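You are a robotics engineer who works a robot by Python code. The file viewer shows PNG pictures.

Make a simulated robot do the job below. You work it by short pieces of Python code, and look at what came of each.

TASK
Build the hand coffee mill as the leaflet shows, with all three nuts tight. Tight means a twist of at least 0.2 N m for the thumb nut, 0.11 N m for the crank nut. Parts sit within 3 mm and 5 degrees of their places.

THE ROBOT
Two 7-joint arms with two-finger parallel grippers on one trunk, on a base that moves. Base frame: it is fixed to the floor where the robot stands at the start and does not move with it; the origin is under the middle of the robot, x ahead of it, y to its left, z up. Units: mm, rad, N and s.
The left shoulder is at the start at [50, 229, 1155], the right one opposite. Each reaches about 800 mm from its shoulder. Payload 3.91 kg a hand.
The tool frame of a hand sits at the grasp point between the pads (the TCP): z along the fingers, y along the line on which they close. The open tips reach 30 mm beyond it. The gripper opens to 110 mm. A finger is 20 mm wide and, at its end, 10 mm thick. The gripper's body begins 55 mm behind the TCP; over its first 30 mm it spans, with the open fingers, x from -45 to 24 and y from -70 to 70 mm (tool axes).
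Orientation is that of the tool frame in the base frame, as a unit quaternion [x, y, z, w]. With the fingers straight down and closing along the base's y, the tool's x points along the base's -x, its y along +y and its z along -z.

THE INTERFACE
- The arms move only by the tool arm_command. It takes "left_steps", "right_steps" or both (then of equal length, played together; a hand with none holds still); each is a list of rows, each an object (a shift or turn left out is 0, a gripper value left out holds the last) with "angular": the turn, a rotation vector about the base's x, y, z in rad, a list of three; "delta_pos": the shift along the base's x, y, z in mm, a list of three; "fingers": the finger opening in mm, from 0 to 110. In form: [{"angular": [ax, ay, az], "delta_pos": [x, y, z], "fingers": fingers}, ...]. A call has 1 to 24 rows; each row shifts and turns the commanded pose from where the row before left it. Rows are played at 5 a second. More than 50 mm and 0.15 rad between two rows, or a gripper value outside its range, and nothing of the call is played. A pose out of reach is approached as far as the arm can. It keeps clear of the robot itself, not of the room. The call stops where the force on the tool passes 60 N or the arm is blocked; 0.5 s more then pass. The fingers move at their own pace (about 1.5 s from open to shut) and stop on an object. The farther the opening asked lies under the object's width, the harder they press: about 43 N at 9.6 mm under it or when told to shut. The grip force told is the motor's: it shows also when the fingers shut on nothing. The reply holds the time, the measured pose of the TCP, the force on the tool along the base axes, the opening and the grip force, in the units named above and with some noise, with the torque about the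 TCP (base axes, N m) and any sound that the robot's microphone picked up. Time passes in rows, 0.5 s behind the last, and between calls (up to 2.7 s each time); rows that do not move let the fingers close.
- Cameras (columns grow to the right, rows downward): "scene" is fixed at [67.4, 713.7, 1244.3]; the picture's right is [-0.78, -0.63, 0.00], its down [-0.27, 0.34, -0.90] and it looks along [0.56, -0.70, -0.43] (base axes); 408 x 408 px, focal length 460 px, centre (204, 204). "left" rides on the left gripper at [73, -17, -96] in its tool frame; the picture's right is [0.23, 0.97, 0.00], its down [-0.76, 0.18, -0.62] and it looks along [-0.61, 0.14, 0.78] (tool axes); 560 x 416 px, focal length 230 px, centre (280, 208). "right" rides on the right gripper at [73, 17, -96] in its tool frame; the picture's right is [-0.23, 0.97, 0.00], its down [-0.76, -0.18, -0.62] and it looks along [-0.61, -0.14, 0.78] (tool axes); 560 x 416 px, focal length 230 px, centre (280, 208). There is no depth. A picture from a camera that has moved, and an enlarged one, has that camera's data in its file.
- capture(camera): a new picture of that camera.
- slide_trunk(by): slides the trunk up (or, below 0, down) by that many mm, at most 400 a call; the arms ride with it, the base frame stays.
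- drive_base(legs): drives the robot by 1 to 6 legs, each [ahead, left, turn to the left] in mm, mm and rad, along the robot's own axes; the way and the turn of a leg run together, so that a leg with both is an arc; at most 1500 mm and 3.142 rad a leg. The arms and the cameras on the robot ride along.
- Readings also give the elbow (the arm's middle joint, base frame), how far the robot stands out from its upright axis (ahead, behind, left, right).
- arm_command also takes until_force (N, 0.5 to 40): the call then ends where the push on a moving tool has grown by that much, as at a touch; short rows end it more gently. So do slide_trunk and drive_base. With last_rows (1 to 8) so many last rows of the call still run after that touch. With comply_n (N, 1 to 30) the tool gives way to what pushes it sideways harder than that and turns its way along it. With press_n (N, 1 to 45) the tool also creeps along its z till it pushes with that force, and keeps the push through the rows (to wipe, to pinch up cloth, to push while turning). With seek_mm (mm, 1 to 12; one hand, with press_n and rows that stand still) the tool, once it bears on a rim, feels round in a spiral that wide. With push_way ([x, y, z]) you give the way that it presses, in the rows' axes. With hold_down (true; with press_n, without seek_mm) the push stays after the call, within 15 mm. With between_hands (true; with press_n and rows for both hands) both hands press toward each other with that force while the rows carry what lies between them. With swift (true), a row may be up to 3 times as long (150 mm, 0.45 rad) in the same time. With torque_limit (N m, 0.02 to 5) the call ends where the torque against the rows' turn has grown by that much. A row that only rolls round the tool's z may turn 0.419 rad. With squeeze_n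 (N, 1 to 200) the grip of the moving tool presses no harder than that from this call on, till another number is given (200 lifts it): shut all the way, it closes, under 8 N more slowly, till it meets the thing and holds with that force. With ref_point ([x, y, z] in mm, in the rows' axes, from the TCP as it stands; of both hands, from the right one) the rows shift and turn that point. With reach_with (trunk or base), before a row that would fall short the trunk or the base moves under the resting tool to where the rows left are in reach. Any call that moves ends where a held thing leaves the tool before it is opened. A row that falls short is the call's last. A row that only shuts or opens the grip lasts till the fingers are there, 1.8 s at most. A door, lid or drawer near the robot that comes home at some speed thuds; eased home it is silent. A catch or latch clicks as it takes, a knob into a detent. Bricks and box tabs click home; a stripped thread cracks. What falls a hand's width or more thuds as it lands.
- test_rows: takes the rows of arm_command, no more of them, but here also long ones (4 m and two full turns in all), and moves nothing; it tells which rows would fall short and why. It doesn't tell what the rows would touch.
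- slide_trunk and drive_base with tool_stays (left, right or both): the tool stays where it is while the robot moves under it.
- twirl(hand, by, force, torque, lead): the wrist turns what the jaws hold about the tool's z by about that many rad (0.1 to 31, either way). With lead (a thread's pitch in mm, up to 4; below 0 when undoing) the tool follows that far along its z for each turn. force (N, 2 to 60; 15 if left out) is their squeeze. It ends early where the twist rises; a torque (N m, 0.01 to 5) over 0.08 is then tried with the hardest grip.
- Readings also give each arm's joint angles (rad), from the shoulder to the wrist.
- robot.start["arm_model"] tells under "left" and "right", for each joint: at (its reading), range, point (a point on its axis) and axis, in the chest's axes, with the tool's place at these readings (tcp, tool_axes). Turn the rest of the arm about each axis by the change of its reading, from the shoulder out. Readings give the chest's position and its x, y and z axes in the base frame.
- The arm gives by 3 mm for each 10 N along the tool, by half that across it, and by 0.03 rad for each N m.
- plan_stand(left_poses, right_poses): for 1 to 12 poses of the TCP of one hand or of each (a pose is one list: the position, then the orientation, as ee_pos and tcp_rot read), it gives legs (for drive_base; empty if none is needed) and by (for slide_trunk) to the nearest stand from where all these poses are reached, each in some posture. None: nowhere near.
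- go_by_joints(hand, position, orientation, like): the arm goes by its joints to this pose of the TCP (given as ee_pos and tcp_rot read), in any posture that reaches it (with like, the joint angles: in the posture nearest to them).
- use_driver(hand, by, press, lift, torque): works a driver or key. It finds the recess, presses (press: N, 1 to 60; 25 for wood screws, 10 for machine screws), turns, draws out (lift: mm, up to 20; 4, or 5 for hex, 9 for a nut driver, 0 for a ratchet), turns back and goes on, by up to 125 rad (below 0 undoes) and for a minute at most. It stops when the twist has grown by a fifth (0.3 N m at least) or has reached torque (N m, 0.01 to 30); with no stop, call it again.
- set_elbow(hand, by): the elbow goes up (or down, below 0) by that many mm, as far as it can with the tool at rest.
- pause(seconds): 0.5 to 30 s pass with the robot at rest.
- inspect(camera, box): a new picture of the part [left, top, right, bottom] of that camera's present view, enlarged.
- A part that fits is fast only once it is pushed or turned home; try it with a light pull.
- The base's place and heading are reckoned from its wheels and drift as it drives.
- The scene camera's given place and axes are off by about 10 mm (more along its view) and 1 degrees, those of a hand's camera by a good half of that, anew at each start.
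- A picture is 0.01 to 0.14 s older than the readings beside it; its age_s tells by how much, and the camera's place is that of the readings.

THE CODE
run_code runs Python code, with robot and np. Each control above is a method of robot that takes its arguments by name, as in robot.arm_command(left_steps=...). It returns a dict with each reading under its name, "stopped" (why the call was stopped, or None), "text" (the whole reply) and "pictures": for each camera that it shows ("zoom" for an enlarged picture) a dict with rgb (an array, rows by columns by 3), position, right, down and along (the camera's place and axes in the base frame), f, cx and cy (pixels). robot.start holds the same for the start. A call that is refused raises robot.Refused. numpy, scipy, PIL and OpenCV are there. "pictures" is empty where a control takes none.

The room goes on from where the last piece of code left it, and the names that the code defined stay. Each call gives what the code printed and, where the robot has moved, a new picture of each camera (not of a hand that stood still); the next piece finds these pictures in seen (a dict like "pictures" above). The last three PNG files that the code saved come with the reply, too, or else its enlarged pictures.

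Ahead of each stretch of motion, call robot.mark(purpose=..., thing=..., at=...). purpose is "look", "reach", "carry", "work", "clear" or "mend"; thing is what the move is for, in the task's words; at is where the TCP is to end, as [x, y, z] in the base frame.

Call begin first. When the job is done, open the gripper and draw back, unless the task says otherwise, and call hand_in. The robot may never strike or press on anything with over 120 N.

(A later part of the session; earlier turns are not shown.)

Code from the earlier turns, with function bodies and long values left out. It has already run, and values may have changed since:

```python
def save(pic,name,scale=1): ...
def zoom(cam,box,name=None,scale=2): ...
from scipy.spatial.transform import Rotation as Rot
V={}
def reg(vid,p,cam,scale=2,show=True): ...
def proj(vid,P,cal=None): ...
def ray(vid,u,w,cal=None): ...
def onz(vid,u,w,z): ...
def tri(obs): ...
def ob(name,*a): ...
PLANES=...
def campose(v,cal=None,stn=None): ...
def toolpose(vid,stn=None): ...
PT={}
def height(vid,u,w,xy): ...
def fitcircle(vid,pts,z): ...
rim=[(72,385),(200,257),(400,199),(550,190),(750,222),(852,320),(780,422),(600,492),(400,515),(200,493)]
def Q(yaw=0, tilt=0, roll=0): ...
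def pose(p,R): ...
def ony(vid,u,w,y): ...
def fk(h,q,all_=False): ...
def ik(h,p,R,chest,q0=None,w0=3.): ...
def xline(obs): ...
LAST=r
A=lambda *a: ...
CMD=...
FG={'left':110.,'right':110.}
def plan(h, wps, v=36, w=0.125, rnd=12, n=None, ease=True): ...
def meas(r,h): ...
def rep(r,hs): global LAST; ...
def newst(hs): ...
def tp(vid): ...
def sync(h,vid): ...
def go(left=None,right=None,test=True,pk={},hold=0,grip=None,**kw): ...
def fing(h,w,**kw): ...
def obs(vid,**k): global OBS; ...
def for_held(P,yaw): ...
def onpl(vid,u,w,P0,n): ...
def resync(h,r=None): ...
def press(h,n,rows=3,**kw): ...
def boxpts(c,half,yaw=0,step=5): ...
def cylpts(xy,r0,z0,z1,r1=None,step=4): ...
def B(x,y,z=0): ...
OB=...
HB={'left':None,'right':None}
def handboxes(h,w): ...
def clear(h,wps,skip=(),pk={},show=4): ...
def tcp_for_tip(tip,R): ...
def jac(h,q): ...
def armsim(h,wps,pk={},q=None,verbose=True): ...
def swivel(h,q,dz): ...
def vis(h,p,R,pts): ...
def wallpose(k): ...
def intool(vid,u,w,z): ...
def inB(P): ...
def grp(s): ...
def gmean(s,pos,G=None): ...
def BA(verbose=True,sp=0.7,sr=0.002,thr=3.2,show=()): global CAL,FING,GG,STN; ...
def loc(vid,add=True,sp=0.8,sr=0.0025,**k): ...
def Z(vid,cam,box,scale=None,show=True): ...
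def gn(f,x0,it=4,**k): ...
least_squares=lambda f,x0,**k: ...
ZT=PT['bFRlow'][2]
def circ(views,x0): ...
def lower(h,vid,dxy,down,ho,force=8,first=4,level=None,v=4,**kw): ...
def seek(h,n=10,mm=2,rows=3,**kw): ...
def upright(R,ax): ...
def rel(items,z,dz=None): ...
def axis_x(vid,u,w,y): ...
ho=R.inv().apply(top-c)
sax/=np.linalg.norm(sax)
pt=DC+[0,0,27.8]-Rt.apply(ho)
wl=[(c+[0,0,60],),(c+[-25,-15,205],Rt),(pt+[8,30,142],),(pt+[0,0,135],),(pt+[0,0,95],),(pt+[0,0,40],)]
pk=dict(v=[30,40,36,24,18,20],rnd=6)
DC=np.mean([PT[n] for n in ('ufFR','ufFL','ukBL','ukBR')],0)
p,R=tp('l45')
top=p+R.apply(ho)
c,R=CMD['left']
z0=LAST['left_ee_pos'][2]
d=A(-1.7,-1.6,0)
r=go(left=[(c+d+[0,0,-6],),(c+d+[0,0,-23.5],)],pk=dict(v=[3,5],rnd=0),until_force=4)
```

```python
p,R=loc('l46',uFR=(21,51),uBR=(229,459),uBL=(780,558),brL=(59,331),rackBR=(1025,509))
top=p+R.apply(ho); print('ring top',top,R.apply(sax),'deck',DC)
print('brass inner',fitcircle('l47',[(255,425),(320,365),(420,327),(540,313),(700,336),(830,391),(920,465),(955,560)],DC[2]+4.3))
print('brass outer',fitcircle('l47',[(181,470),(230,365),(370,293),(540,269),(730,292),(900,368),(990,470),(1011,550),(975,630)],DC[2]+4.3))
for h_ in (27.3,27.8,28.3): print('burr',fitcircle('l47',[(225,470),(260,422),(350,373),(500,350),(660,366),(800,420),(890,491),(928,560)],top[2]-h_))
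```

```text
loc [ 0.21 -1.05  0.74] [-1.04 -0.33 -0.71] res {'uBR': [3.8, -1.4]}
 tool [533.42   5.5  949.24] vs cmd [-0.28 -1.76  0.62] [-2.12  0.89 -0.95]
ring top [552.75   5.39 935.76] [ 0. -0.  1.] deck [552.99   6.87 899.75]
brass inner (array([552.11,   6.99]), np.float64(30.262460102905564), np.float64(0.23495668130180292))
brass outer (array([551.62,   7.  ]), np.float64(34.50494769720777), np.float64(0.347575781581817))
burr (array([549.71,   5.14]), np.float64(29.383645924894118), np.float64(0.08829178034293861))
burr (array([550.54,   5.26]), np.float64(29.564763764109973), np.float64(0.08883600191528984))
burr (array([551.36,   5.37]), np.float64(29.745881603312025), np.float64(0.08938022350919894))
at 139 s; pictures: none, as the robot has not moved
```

```python
sync('left','l46'); c,R=CMD['left']; z0=LAST['left_ee_pos'][2]
d=A(0.1,1.3,0)
r=go(left=[(c+d+[0,0,-1.5],),(c+d+[0,0,-13],)],pk=dict(v=[1.2,2.5],rnd=0),until_force=7)
print('sank',z0-r['left_ee_pos'][2]); 
if r['stopped']: resync('left')
Z('l48','left',[215,75,355,179])
```

```text
sync [-0.28 -1.76  0.62] [-2.12  0.89 -0.95]
left p [534.    7.3 943.1] dp [0.48 0.5  6.86] dR [-5.13 -2.32 -0.35] F [-0.4, 1.5, -3.0] M [-0.01, -0.02, 0.01] w 59.4 g 42.5 
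   q [ 1.69 -0.37 -1.83  1.54 -2.04  1.5  -1.15] el [490.8, 287.6, 1180.4]
t 140.4 stopped stopped in row 7 (left hand): the force on the tool changed by as much as was asked; the commanded pose now lies on the row's line, as far along as the tool got chest [159.5, 189.1, 1153.5] ["left joints allow a turn about the tool's z of: [1.92, -4.538]", "stopped in row 7 (left hand): the force on the tool changed by as much as was asked; the commanded pose now lies on the row's line, as far along as the tool got"]
sank 6.0
at 140 s; pictures: scene, left, l48.png
```

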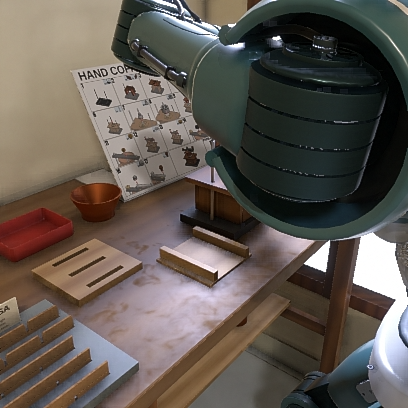

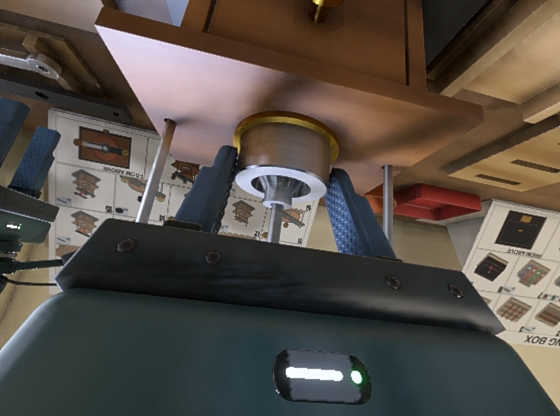

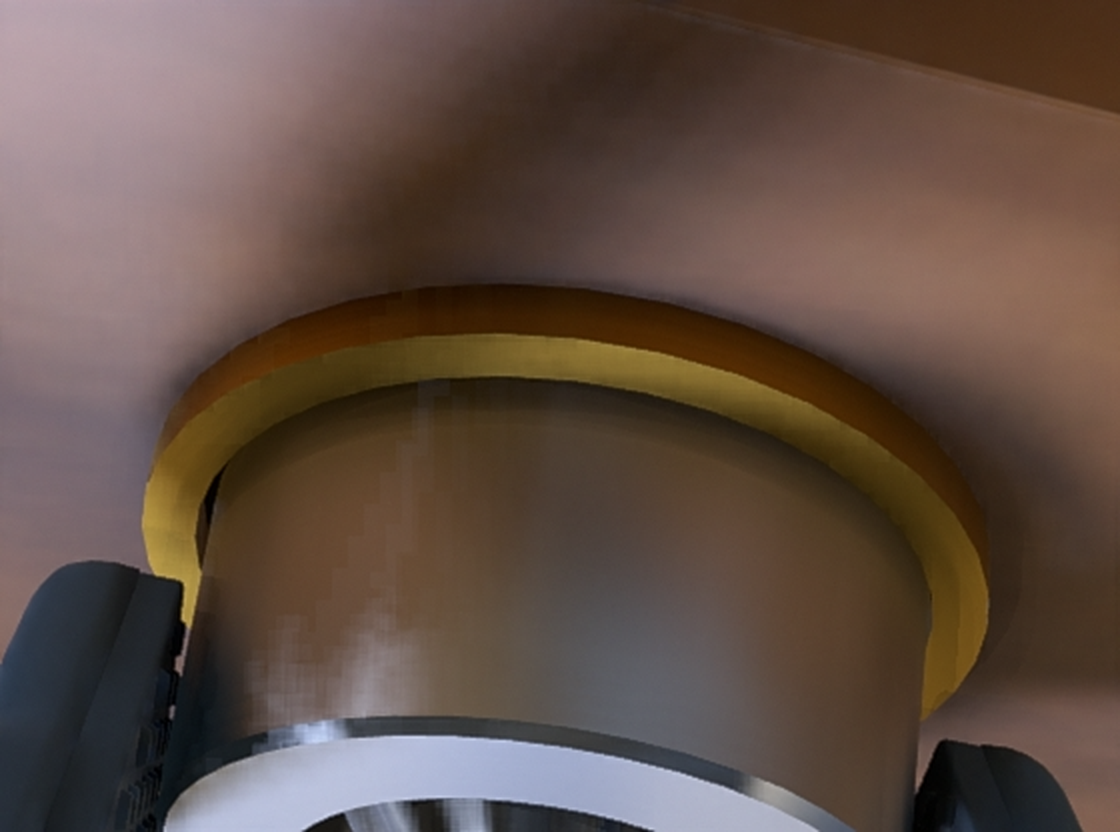

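```python
c,R=CMD['left']; z0=LAST['left_ee_pos'][2]
robot.mark(purpose='work',thing='ring burr',at=pt.tolist())
r=go(left=[(c+[0,-0.4,-5],)],pk=dict(v=1.5,rnd=0),until_force=11)
print('sank',z0-r['left_ee_pos'][2]); 
if r['stopped']: resync('left')
Z('l49','left',[100,0,480,282]); Z('l50','left',[215,75,355,179])
```

```text
left p [533.6   8.2 942.9] dp [-0.4  1.3  4.8] dR [ -1.33 -10.55   0.88] F [-0.8, -0.1, -2.7] M [-0.01, 0.01, 0.0] w 59.3 g 42.8 
   q [ 1.7  -0.37 -1.84  1.54 -2.04  1.5  -1.15] el [490.8, 287.6, 1180.4]
t 141.9 stopped stopped in row 5 (left hand): the force on the tool changed by as much as was asked; the commanded pose now lies on the row's line, as far along as the tool got chest [159.5, 189.1, 1153.4] ["left joints allow a turn about the tool's z of: [1.92, -4.538]", "stopped in row 5 (left hand): the force on the tool changed by as much as was asked; the commanded pose now lies on the row's line, as far along as the tool got"]
sank 0.20000000000004547
at 142 s; pictures: scene, l49.png, l50.png
```

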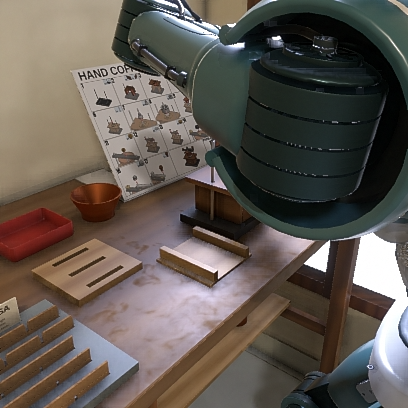

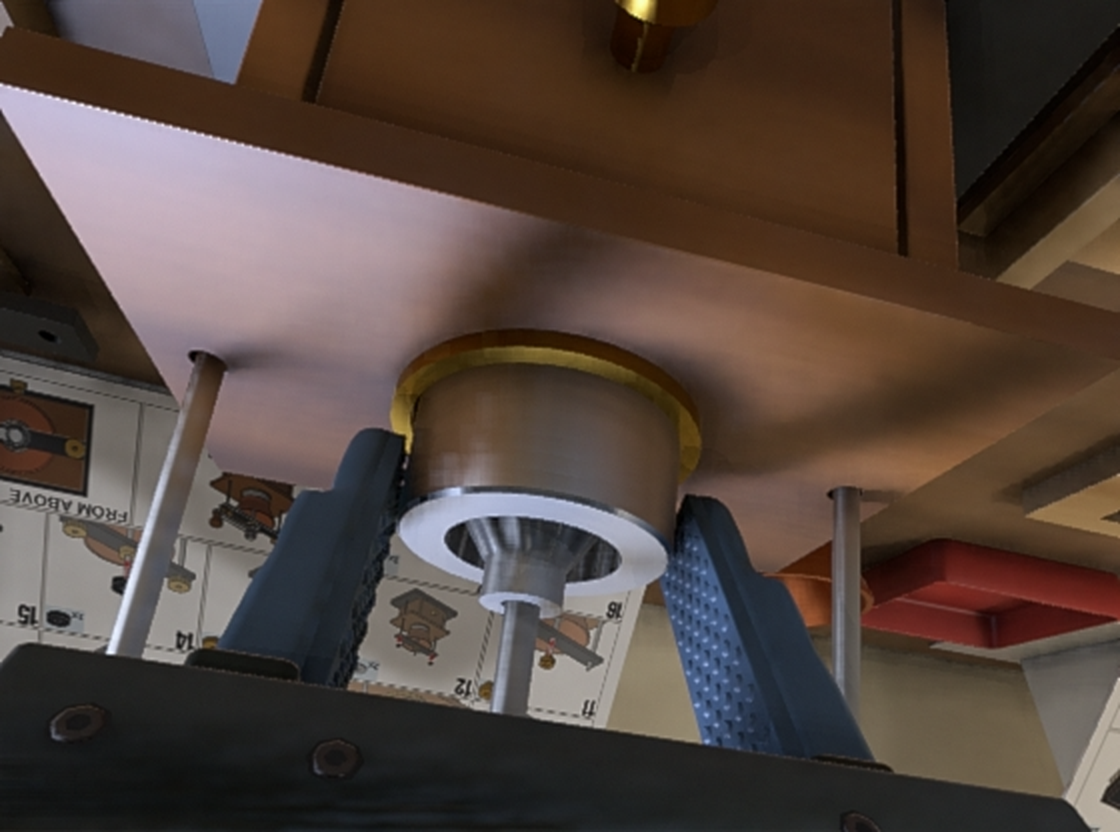

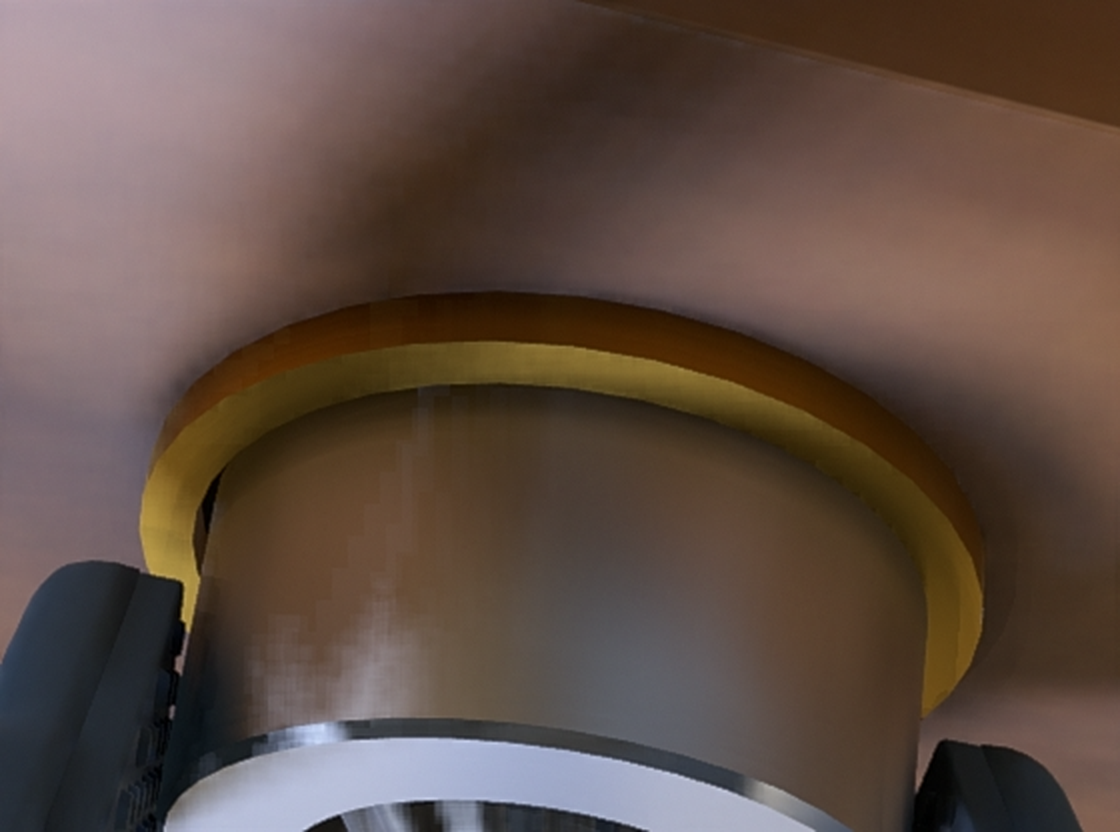

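```python
p,R=loc('l49',uBR=(219,474),brL=(47,336),rackBR=(1026,512))
top=p+R.apply(ho); print('ring top',top,R.apply(sax),'deck',DC)
print('brass inner',fitcircle('l50',[(193,520),(225,460),(320,408),(490,383),(660,403),(800,462),(900,540),(927,610)],DC[2]+4.3))
print('brass foot',fitcircle('l50',[(165,425),(230,357),(350,308),(500,291),(680,315),(830,378),(940,465),(983,545)],DC[2]))
print('brass top',fitcircle('l50',[(140,520),(190,425),(320,363),(490,341),(680,366),(850,440),(950,525),(982,610)],DC[2]+4.3))
print('ring height on table', PT['ring'][2]-ZT)
```

```text
loc [ 0.6  -0.39 -0.41] [ 2.99 -2.1  -2.9 ] res {}
 tool [534.28   7.88 942.46] vs cmd [ 0.68 -0.32 -0.44] [  0.69 -12.65  -1.76]
ring top [553.78   7.74 929.22] [-0.01 -0.    1.  ] deck [552.99   6.87 899.75]
brass inner (array([552.69,   6.98]), np.float64(30.464142190474618), np.float64(0.2954220031786079))
brass foot (array([553.06,   7.08]), np.float64(34.52305328731906), np.float64(0.2908842030503678))
brass top (array([552.51,   7.03]), np.float64(34.51340658438599), np.float64(0.25715465402946336))
ring height on table 27.71156189077169
at 142 s; pictures: none, as the robot has not moved
```

```python
robot.mark(purpose='clear',thing='ring burr',at=(CMD['left'][0]+[-30,0,42]).tolist())
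r=fing('left',74)
Z('l51','left',[100,0,480,282]); Z('l52','left',[215,100,355,204])
```

```text
left p [533.8   8.1 943.2] dp [ 0.2 -0.1  0.3] dR [ 3.71 -4.23 -1.7 ] F [-0.3, -0.3, 0.0] M [-0.02, -0.01, -0.02] w 74.2 g 0.0 
   q [ 1.7  -0.38 -1.83  1.54 -2.04  1.5  -1.16] el [489.4, 285.0, 1184.2]
t 142.6 stopped None chest [159.5, 189.1, 1153.6] ["left joints allow a turn about the tool's z of: [1.92, -4.538]"]
at 143 s; pictures: scene, left, l51.png, l52.png
```

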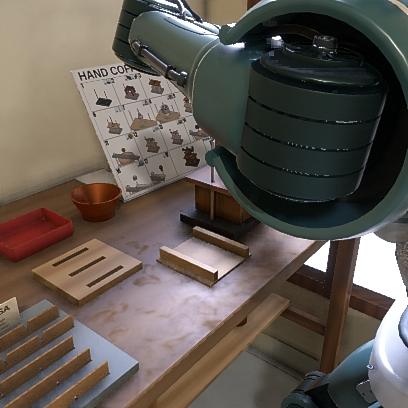

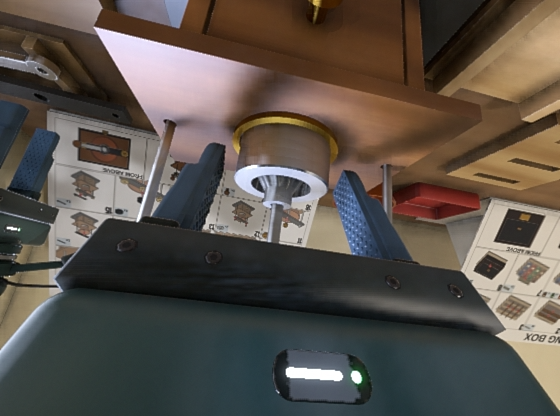

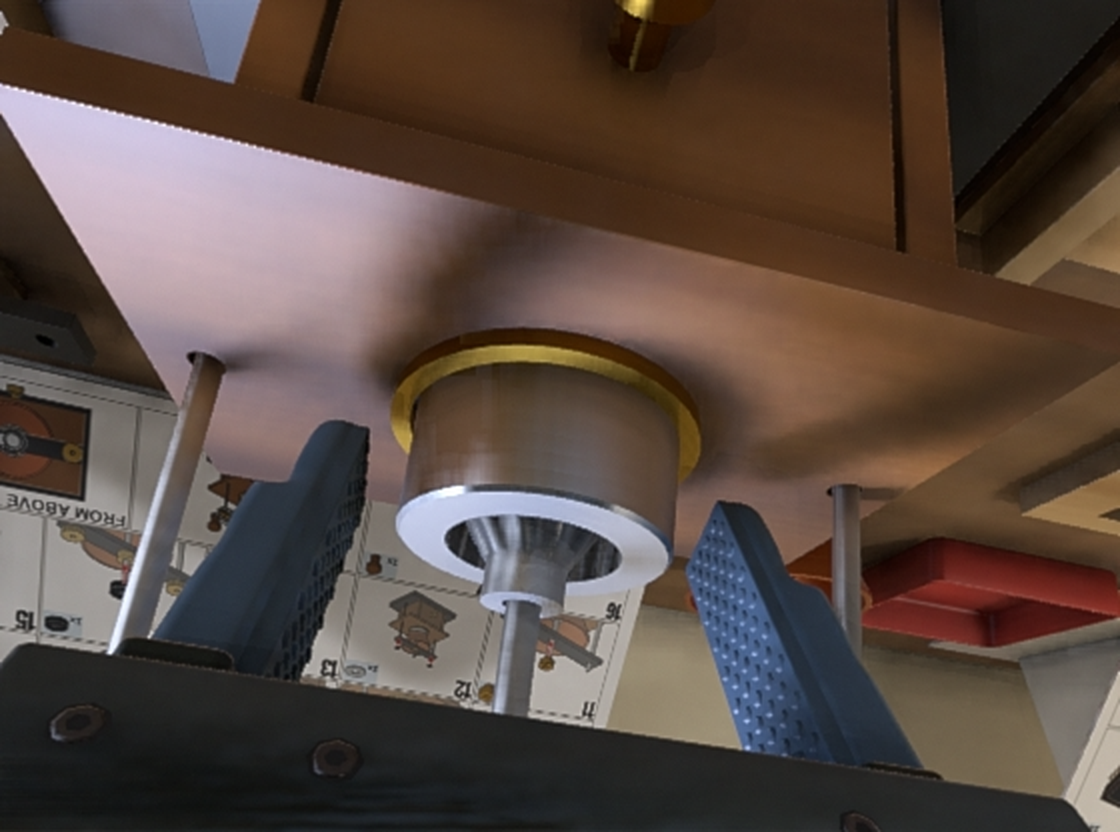

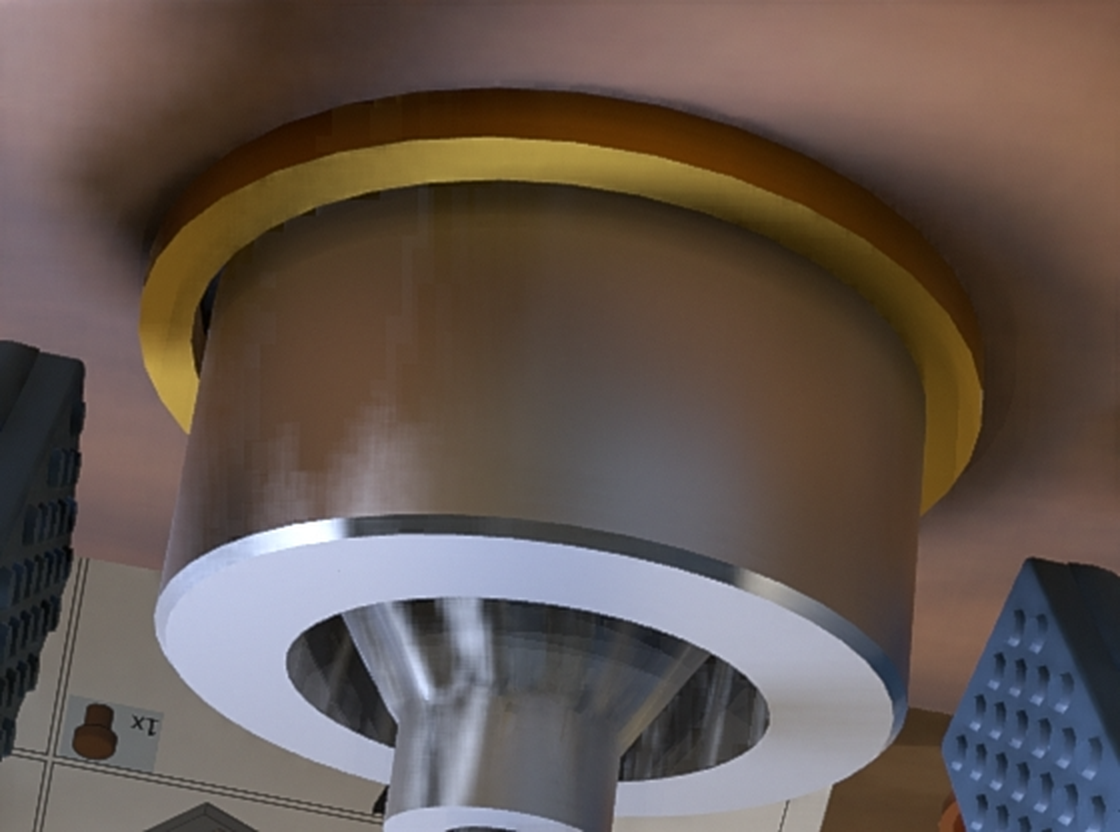

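```python
p,R=loc('l51',uBR=(218,474),brL=(45,340),rackBR=(1023,513))
print('brass top',fitcircle('l52',[(139,316),(190,220),(320,159),(490,137),(680,162),(850,236),(950,322),(982,405)],DC[2]+4.3))
for z in (927,928,929,930):
    print(z,'bore',fitcircle('l52',[(286,662),(320,621),(400,600),(500,599),(620,618),(720,660),(769,714),(730,760),(650,779),(340,728)],z),
      'outer',fitcircle('l52',[(166,630),(220,570),(330,539),(450,535),(600,552),(740,590),(850,650),(893,715),(850,771),(740,804),(300,757),(200,693)],z))
```

```text
loc [ 0.67  0.11 -0.92] [ 0.7   0.2  -0.46] res {}
 tool [534.21   7.95 943.14] vs cmd [ 0.61 -0.25  0.24] [ 5.06 -5.86 -1.61]
brass top (array([552.97,   7.23]), np.float64(34.76702435279365), np.float64(0.2940824747535302))
927 bore (array([560.77,   8.93]), np.float64(20.517206168063776), np.float64(0.3357040323776914)) outer (array([560.42,   8.82]), np.float64(30.319674545644567), np.float64(0.7444714413342268))
928 bore (array([558.17,   8.57]), np.float64(20.148764077236077), np.float64(0.3296755558540809)) outer (array([557.83,   8.46]), np.float64(29.775202545337226), np.float64(0.7311024371861201))
929 bore (array([555.58,   8.21]), np.float64(19.780321986402228), np.float64(0.32364707932905645)) outer (array([555.23,   8.1 ]), np.float64(29.230730545023846), np.float64(0.7177334330388092))
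930 bore (array([552.98,   7.85]), np.float64(19.41187989555508), np.float64(0.3176186028185555)) outer (array([552.64,   7.74]), np.float64(28.686258544714534), np.float64(0.7043644288865742))
at 143 s; pictures: none, as the robot has not moved
```

```python
HB['left']=None; OB['ringburr']=cylpts([553,7.7],30,900,930)
rimL=[(331,631),(370,615),(450,615),(560,637),(630,663),(647,682),(620,699),(540,700),(430,681),(355,654)]
for vs in ([('s6',rim),('l8',[(99,686),(150,594),(270,563),(400,610),(456,715)]),('l31',[(353,712),(430,630),(590,599),(740,625),(777,680),(700,755),(550,788),(420,773)]),('l43',rimL)],):
    hx,e=circ(vs,[770,186,850,51.8]); print(hx,e)
    for v,pts in vs: print(v,fitcircle(v,pts,hx[2]))
print('red tray',tri([('l8',575,648),('l31',910,497)]),tri([('l8',968,715),('s4',0,165)])[0])
Rg=Q(-30,22); pg=tcp_for_tip([hx[0],hx[1],hx[2]-11],Rg); print(pg)
c=CMD['left'][0]
wl=[(c+[-28,0,42],),(c+[-20,30,105],Q(0,30)),([640,150,1030],Q(-18,25),100),(pg+[-12,8,80],Rg,110),(pg+[0,0,34],)]
pk=dict(v=[24,40,44,44,20],rnd=10)
clear('left',wl,pk=pk,show=5); armsim('left',wl+[(pg,)],pk=dict(v=40)); go(left=wl+[(pg,)],pk=dict(v=40),test='only')
```

```text
[771.29 186.11 849.78  52.  ] 2.2110066687376033
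s6 (array([771.4 , 185.97]), np.float64(52.05905325656393), np.float64(0.6007492443097959))
l8 (array([770.56, 186.17]), np.float64(51.86915686438962), np.float64(0.13319941214177788))
l31 (array([771.56, 185.62]), np.float64(52.29846716731727), np.float64(0.7072515713384746))
l43 (array([771.08, 186.58]), np.float64(51.59358646258006), np.float64(1.5113761662091818))
red tray (array([743.55, 269.35, 829.35]), [0.09456243136975612, 0.09456243136960304]) [715.29 373.86 884.64]
[761.55 191.73 866.6 ]
left 16 rows; shaft/tip-1 0@5, ringburr/tip-1 7@0, top/tip1 15@0, rodL/tip1 18@4, hopper/tip-1 19@15, rodR/fin-1 22@0, cone/tip-1 22@0
left q end [ 1.43  0.18 -1.71  1.12 -1.82  1.01 -2.64] elbow end [ 514.32  454.68 1106.24] min y [ 488.66  286.46 1188.81] joint margin [1.13 0.03 0.76 0.77 0.84 0.36 0.37]
TEST 15 every row is in reach
at 143 s; pictures: scene
```

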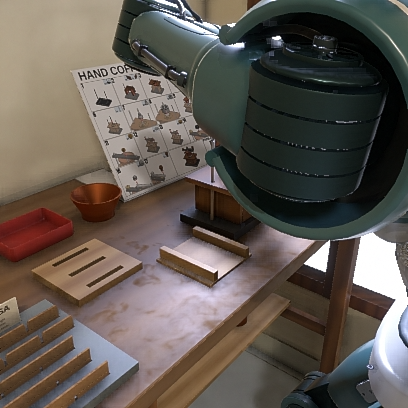

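```python
wl=[(c+[-28,0,42],),(c+[-30,18,122],Q(0,31)),([600,140,1060],Q(-14,26),96),(pg+[-12,8,85],Rg,110),(pg+[0,0,34],)]
OB['hopper']=cylpts(hx[:2],34,802,850,52); OB['red']=boxpts(A(795,325,815),A(55,58,14),0,8)
clear('left',wl,pk=pk,show=5)
robot.mark(purpose='reach',thing='hopper',at=pg.tolist())
r=go(left=wl,pk=pk)
Z('l53','left',[130,30,430,253])
```

```text
left 17 rows; ringburr/tip-1 7@0, shaft/body 12@0, top/tip1 16@0, hopper/tip-1 20@16, rodL/fin1 20@0, rodR/fin-1 22@0, cone/tip-1 22@0
left p [762.2 189.7 898.9] dp [ 0.65 -2.03 -1.7 ] dR [ 3.62 -4.48  1.08] F [0.0, 0.0, -0.2] M [-0.01, 0.02, -0.03] w 108.9 g 0.1 
   q [ 1.46  0.2  -1.66  1.16 -1.82  1.09 -2.63] el [515.9, 460.2, 1118.5]
t 146.3 stopped None chest [159.4, 189.0, 1154.0] ["left joints allow a turn about the tool's z of: [0.349, -6.109]"]
at 146 s; pictures: scene, left, l53.png
```

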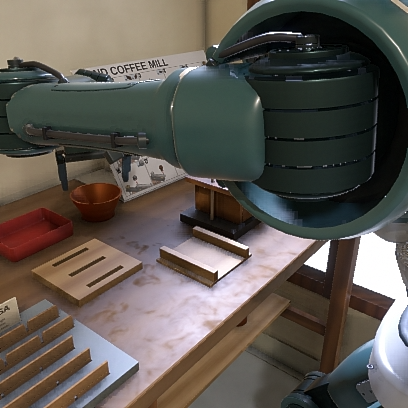

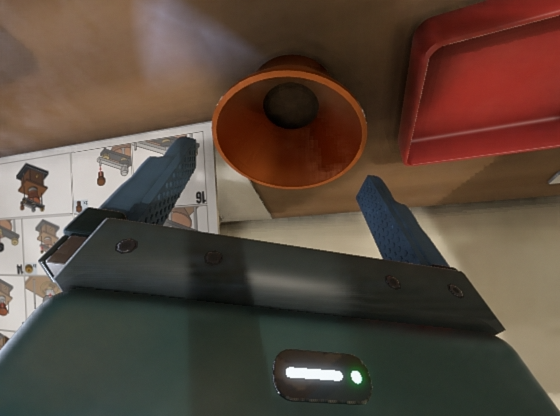

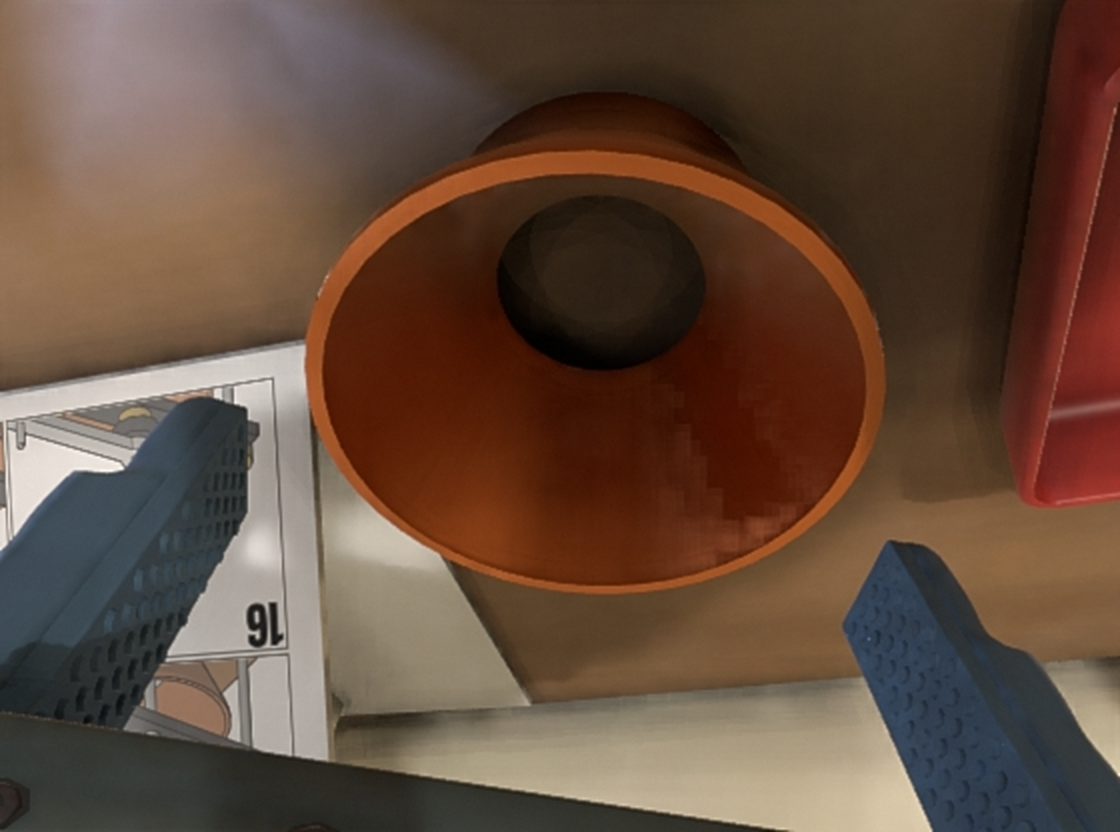

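```python
rim53=[(305,365),(340,259),(440,180),(580,150),(740,183),(840,262),(885,380),(830,512),(720,578),(620,595),(480,572),(360,492)]
for z in (849,849.8,850.6): print(z,fitcircle('l53',rim53,z))
hc,hr,_=fitcircle('l53',rim53,849.8)
sync('left','l53'); FG['left']=108.9
pg=tcp_for_tip([hc[0],hc[1],849.8-11],Rg); print(pg-CMD['left'][0])
r=go(left=[(pg+[0,0,22],Rg,110),(pg,)],pk=dict(v=[5,5],rnd=0),until_force=3)
Z('l54','left',[130,30,430,253])
```

```text
849 (array([773.88, 185.41]), np.float64(52.49216794270569), np.float64(0.6327341901664099))
849.8 (array([773.11, 185.68]), np.float64(52.13243778505845), np.float64(0.6283980467130519))
850.6 (array([772.34, 185.95]), np.float64(51.772707627427195), np.float64(0.6240619032778554))
sync [ 1.31 -2.44 -1.49] [ 1.09 -6.5   0.86]
[  0.52   2.01 -32.49]
left p [761.2 193.6 867.4] dp [-2.18  2.31  0.78] dR [-3.83  5.65 -1.16] F [0.2, -0.7, 0.3] M [0.0, 0.03, -0.02] w 108.9 g 0.1 
   q [ 1.41  0.19 -1.68  1.12 -1.84  1.03 -2.65] el [514.7, 455.4, 1103.2]
t 148.5 stopped None chest [159.4, 189.1, 1154.0] ["left joints allow a turn about the tool's z of: [0.349, -6.109]"]
at 148 s; pictures: scene, left, l54.png
```

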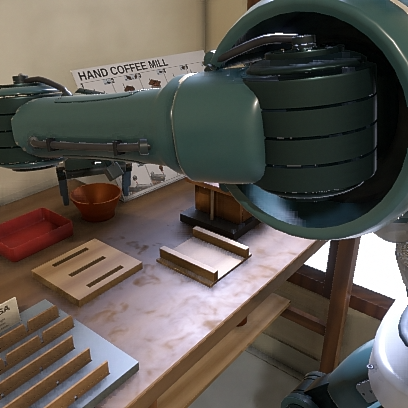

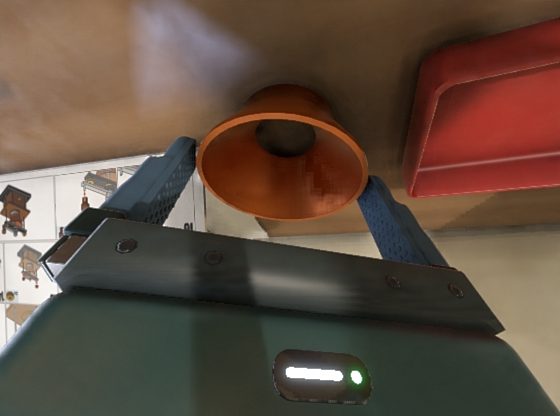

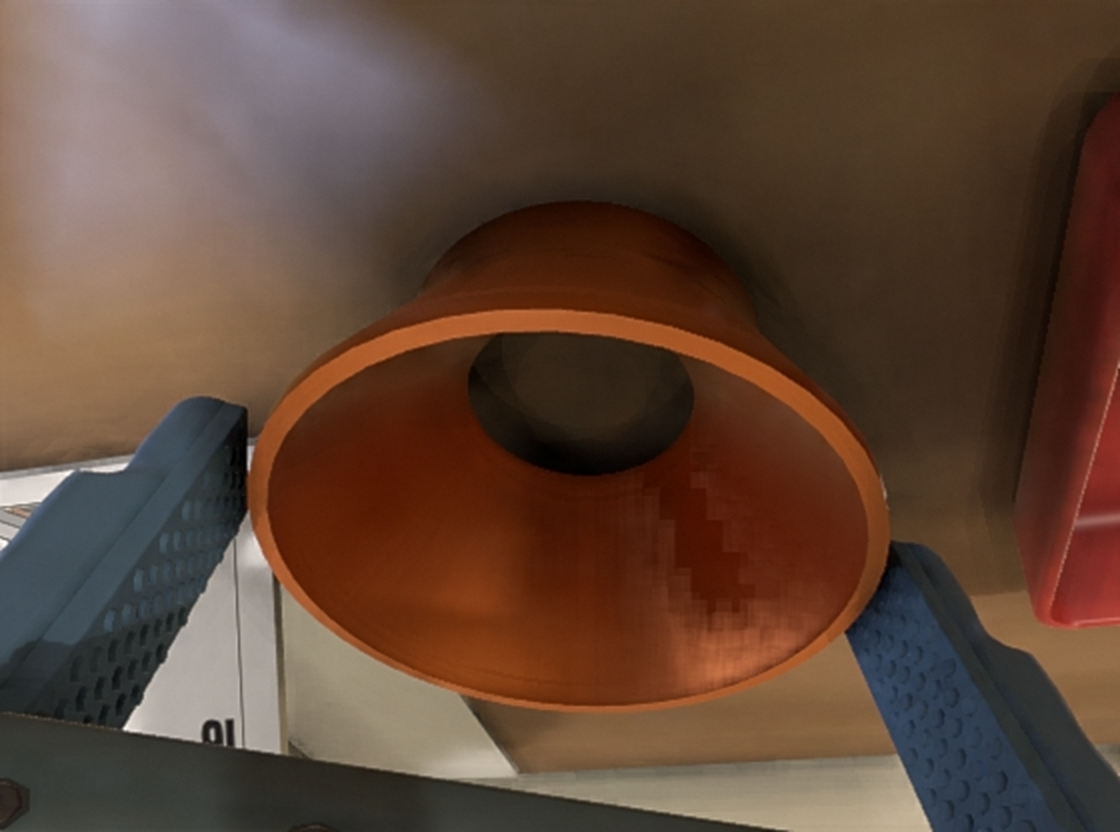

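```python
rim54=[(250,488),(290,392),(400,326),(530,309),(690,335),(820,412),(890,540),(840,640),(740,694),(610,713),(440,687),(310,607)]
hc,hr,e=fitcircle('l54',rim54,849.8); p,R=tp('l54'); hoo=R.inv().apply(A(*hc,849.8)-p); print(hc,hr,e,hoo)
if abs(hoo[0])<8:
    r=fing('left',90); Z('l55','left',[130,30,430,253])
```

```text
[772.78 186.84] 51.73024299906335 1.2050525819645088 [-3.98 -0.24 20.99]
left p [762.8 193.5 869.3] dp [-0.58  2.21  2.68] dR [-3.83  5.65 -1.16] F [0.1, -0.4, -0.9] M [-0.01, -0.01, -0.01] w 103.0 g 43.3 
   q [ 1.41  0.19 -1.68  1.12 -1.83  1.04 -2.65] el [512.9, 458.8, 1102.2]
t 149.0 stopped None chest [159.5, 189.1, 1154.0] ["left joints allow a turn about the tool's z of: [0.349, -6.109]"]
at 149 s; pictures: scene, left, l55.png
```

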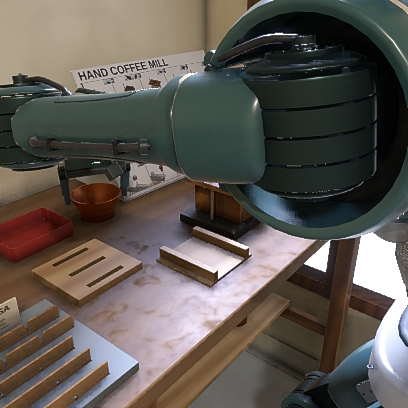

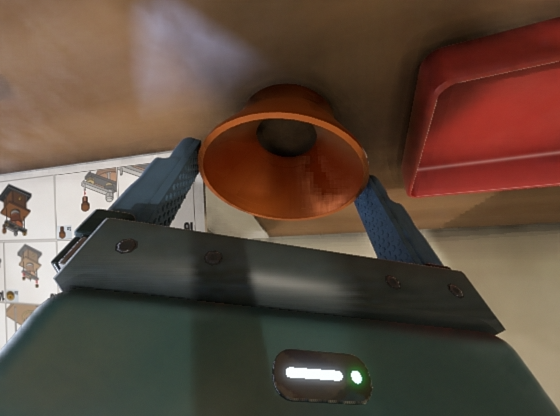

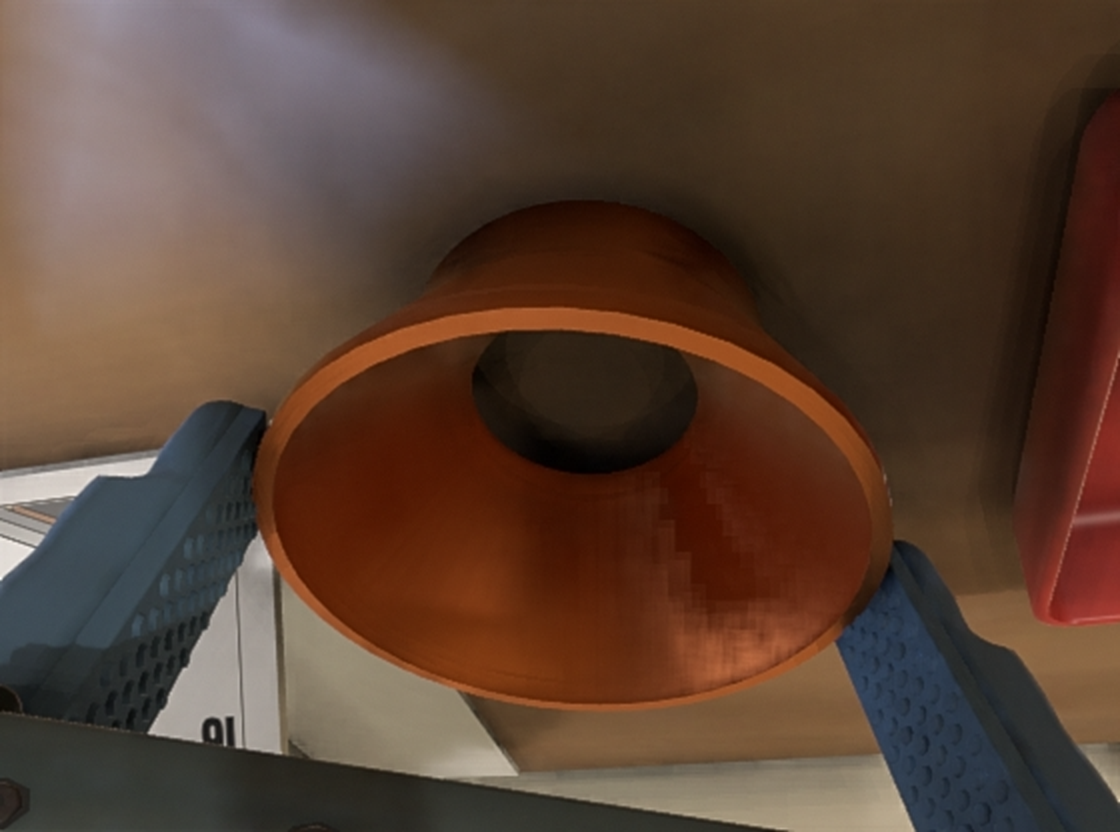

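```python
save(V['l55'],'l55.png',2)
Z('l56','left',[0,0,560,416]); 
Z('s21','scene',[0,0,408,408])
print(LAST['left_ee_pos'],tp('l55')[0],hoo,Rg.as_quat(),CMD['left'][1].as_quat())
```

```text
[762.8, 193.5, 869.3] [762.23 193.7  868.53] [-3.98 -0.24 20.99] [ 0.25  0.95 -0.05  0.18] [ 0.25  0.95 -0.05  0.18]
at 149 s; pictures: l55.png, l56.png, s21.png
```

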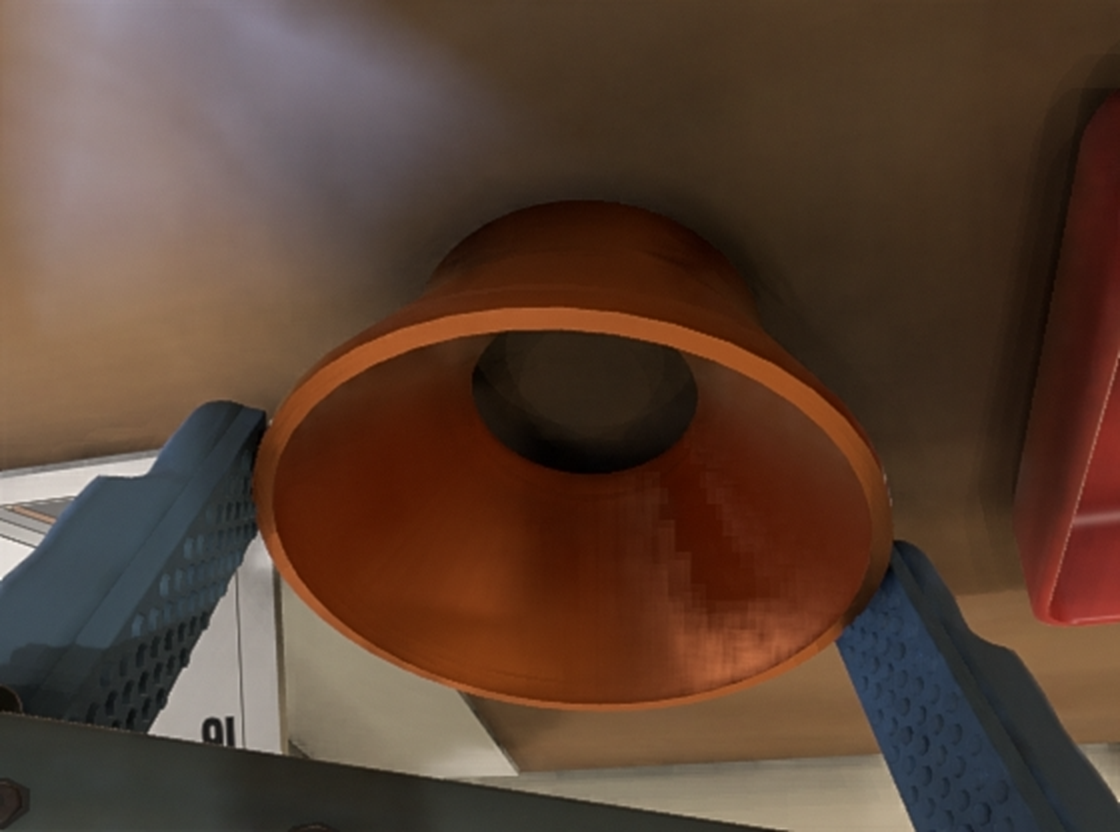

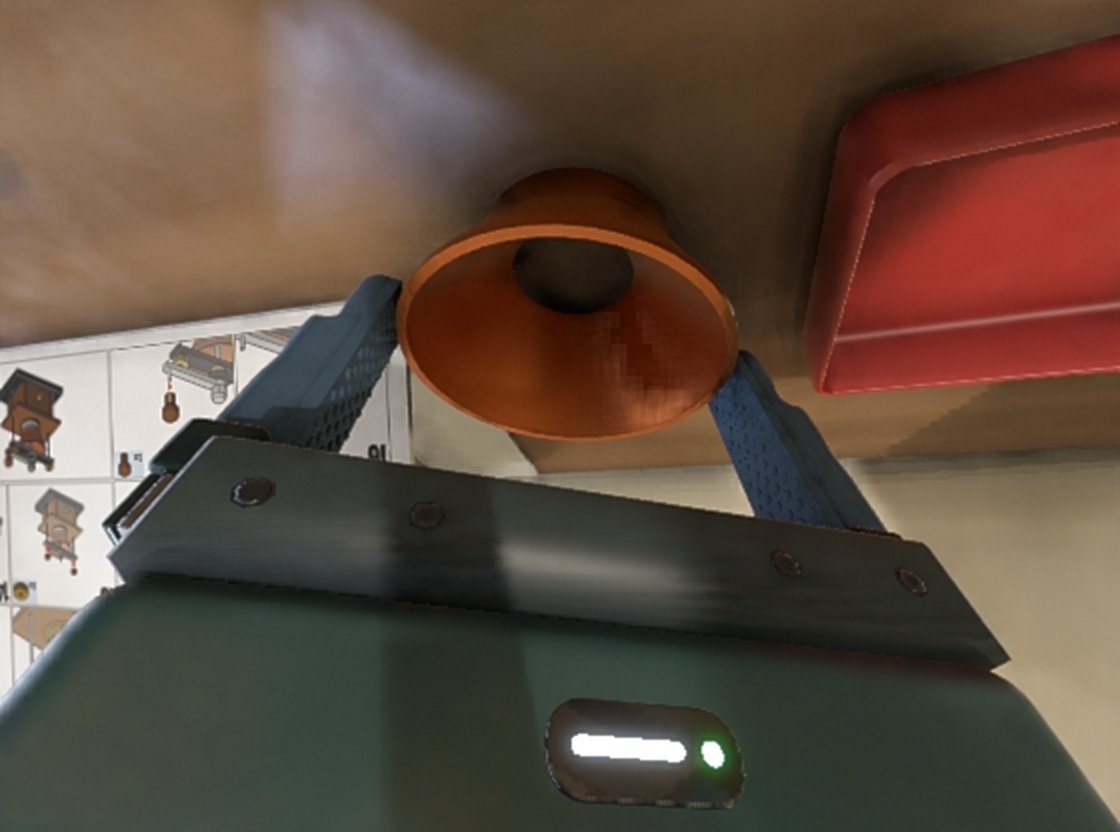

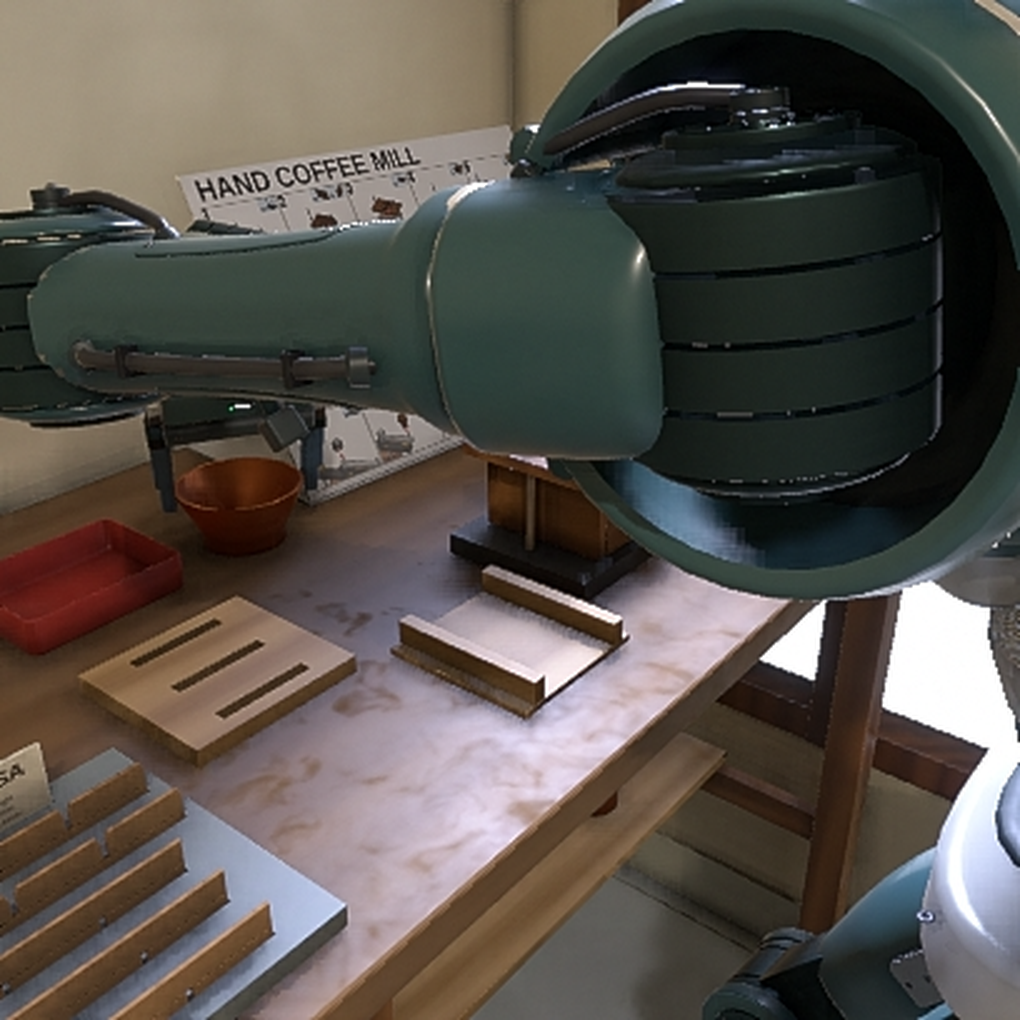

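```python
sync('left','l55')
OB.pop('hopper',None)
Rl=CMD['left'][1]; hax=Rl.inv().apply([0,0,1.])
Rh=Rot.from_euler('z',-15,degrees=True)*Rl
HB['left']=(hoo-hax*24,A(52,52,24),Rl.inv(),103)
def hp(x,y,z,R=None): 
    R=Rh if R is None else R
    return A(x,y,z)-R.apply(hoo)
c0=CMD['left'][0]
wp=[(c0+[-3,-2,50],Rl),(hp(680,115,1050),Rh),(hp(590,40,1090),Rh),(hp(553,7.7,1082),Rh),(hp(553,7.7,1030),Rh)]
pk=dict(v=[22,36,36,24,18],rnd=8)
print(hp(553,7.7,1082),hp(553,7.7,970))
clear('left',wp,pk=pk)
go(left=wp,pk=pk,test='only')
HB['left']=None
clear('left',wp+[(hp(553,7.7,970),Rh,110)],pk=pk)
print(LAST['left_joint angles'],LAST['left_elbow'])
```

```text
sync [-1.15  2.4   1.92] [-2.14  0.61  1.02]
[ 545.01   16.07 1099.96] [545.01  16.07 987.96]
left 18 rows; shaft/held 0@15, table/held 4@0, leaflet/held 7@3, rodR/held 17@16, rodL/held 17@16, red/tip1 23@0
TEST 18 every row is in reach
Traceback (most recent call last):
  File "code116", line 16, in <module>
    clear('left',wp+[(hp(553,7.7,970),Rh,110)],pk=pk)
    ~~~~~^^^^^^^^^^^^^^^^^^^^^^^^^^^^^^^^^^^^^^^^^^^^
  File "code33", line 36, in clear
    rows,_=plan(h,wps,**pk); p,R=CMD[h][0].copy(),CMD[h][1]; w=FG[h]; best={}
           ~~~~^^^^^^^^^^^^
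  File "code24", line 14, in plan
    d=[max(np.linalg.norm(P[i+1]-P[i])/vs[i],(Rs[i+1]*Rs[i].inv()).magnitude()/w,abs(F[i+1]-F[i])/16 if ease else 0,1e-3) for i in range(len(wps))]
                                       ~~^^^
IndexError: list index out of range
at 149 s; pictures: scene
```

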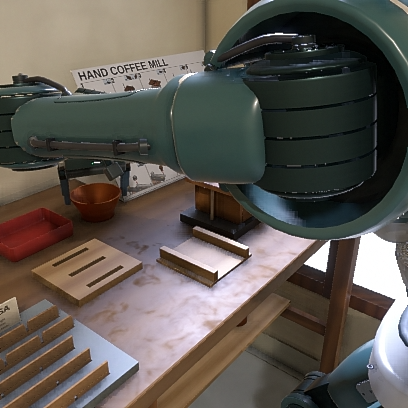

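```python
wp=[(c0+[-6,-1,50],Rl),(hp(675,115,1050),Rh),(hp(590,40,1092),Rh),(hp(553,7.7,1088),Rh),(hp(553,7.7,1050),Rh),(hp(553,7.7,1000),Rh)]
pk=dict(v=[22,36,36,24,18,18],rnd=8)
clear('left',wp,pk=pk)
robot.mark(purpose='carry',thing='hopper',at=hp(553,7.7,970).tolist())
go(left=wp,pk=pk)
Z('l57','left',[100,0,460,268])
```

```text
left 20 rows; red/tip1 28@0, rodL/fin1 34@19, table/tip1 38@0, shaft/fin-1 41@19, rodR/tip-1 42@19, leaflet/tip-1 43@0
left p [ 544.4   15.5 1019.1] dp [-0.61 -0.57  1.14] dR [ 1.94 -0.52  0.2 ] F [-0.3, 0.3, -2.0] M [0.03, -0.01, 0.0] w 103.0 g 43.2 
   q [ 1.73 -0.11 -1.58  1.59 -1.72  1.31 -2.19] el [513.7, 364.9, 1200.5]
t 153.3 stopped None chest [159.5, 189.0, 1154.0] ["left joints allow a turn about the tool's z of: [0.698, -5.585]"]
at 153 s; pictures: scene, left, l57.png
```

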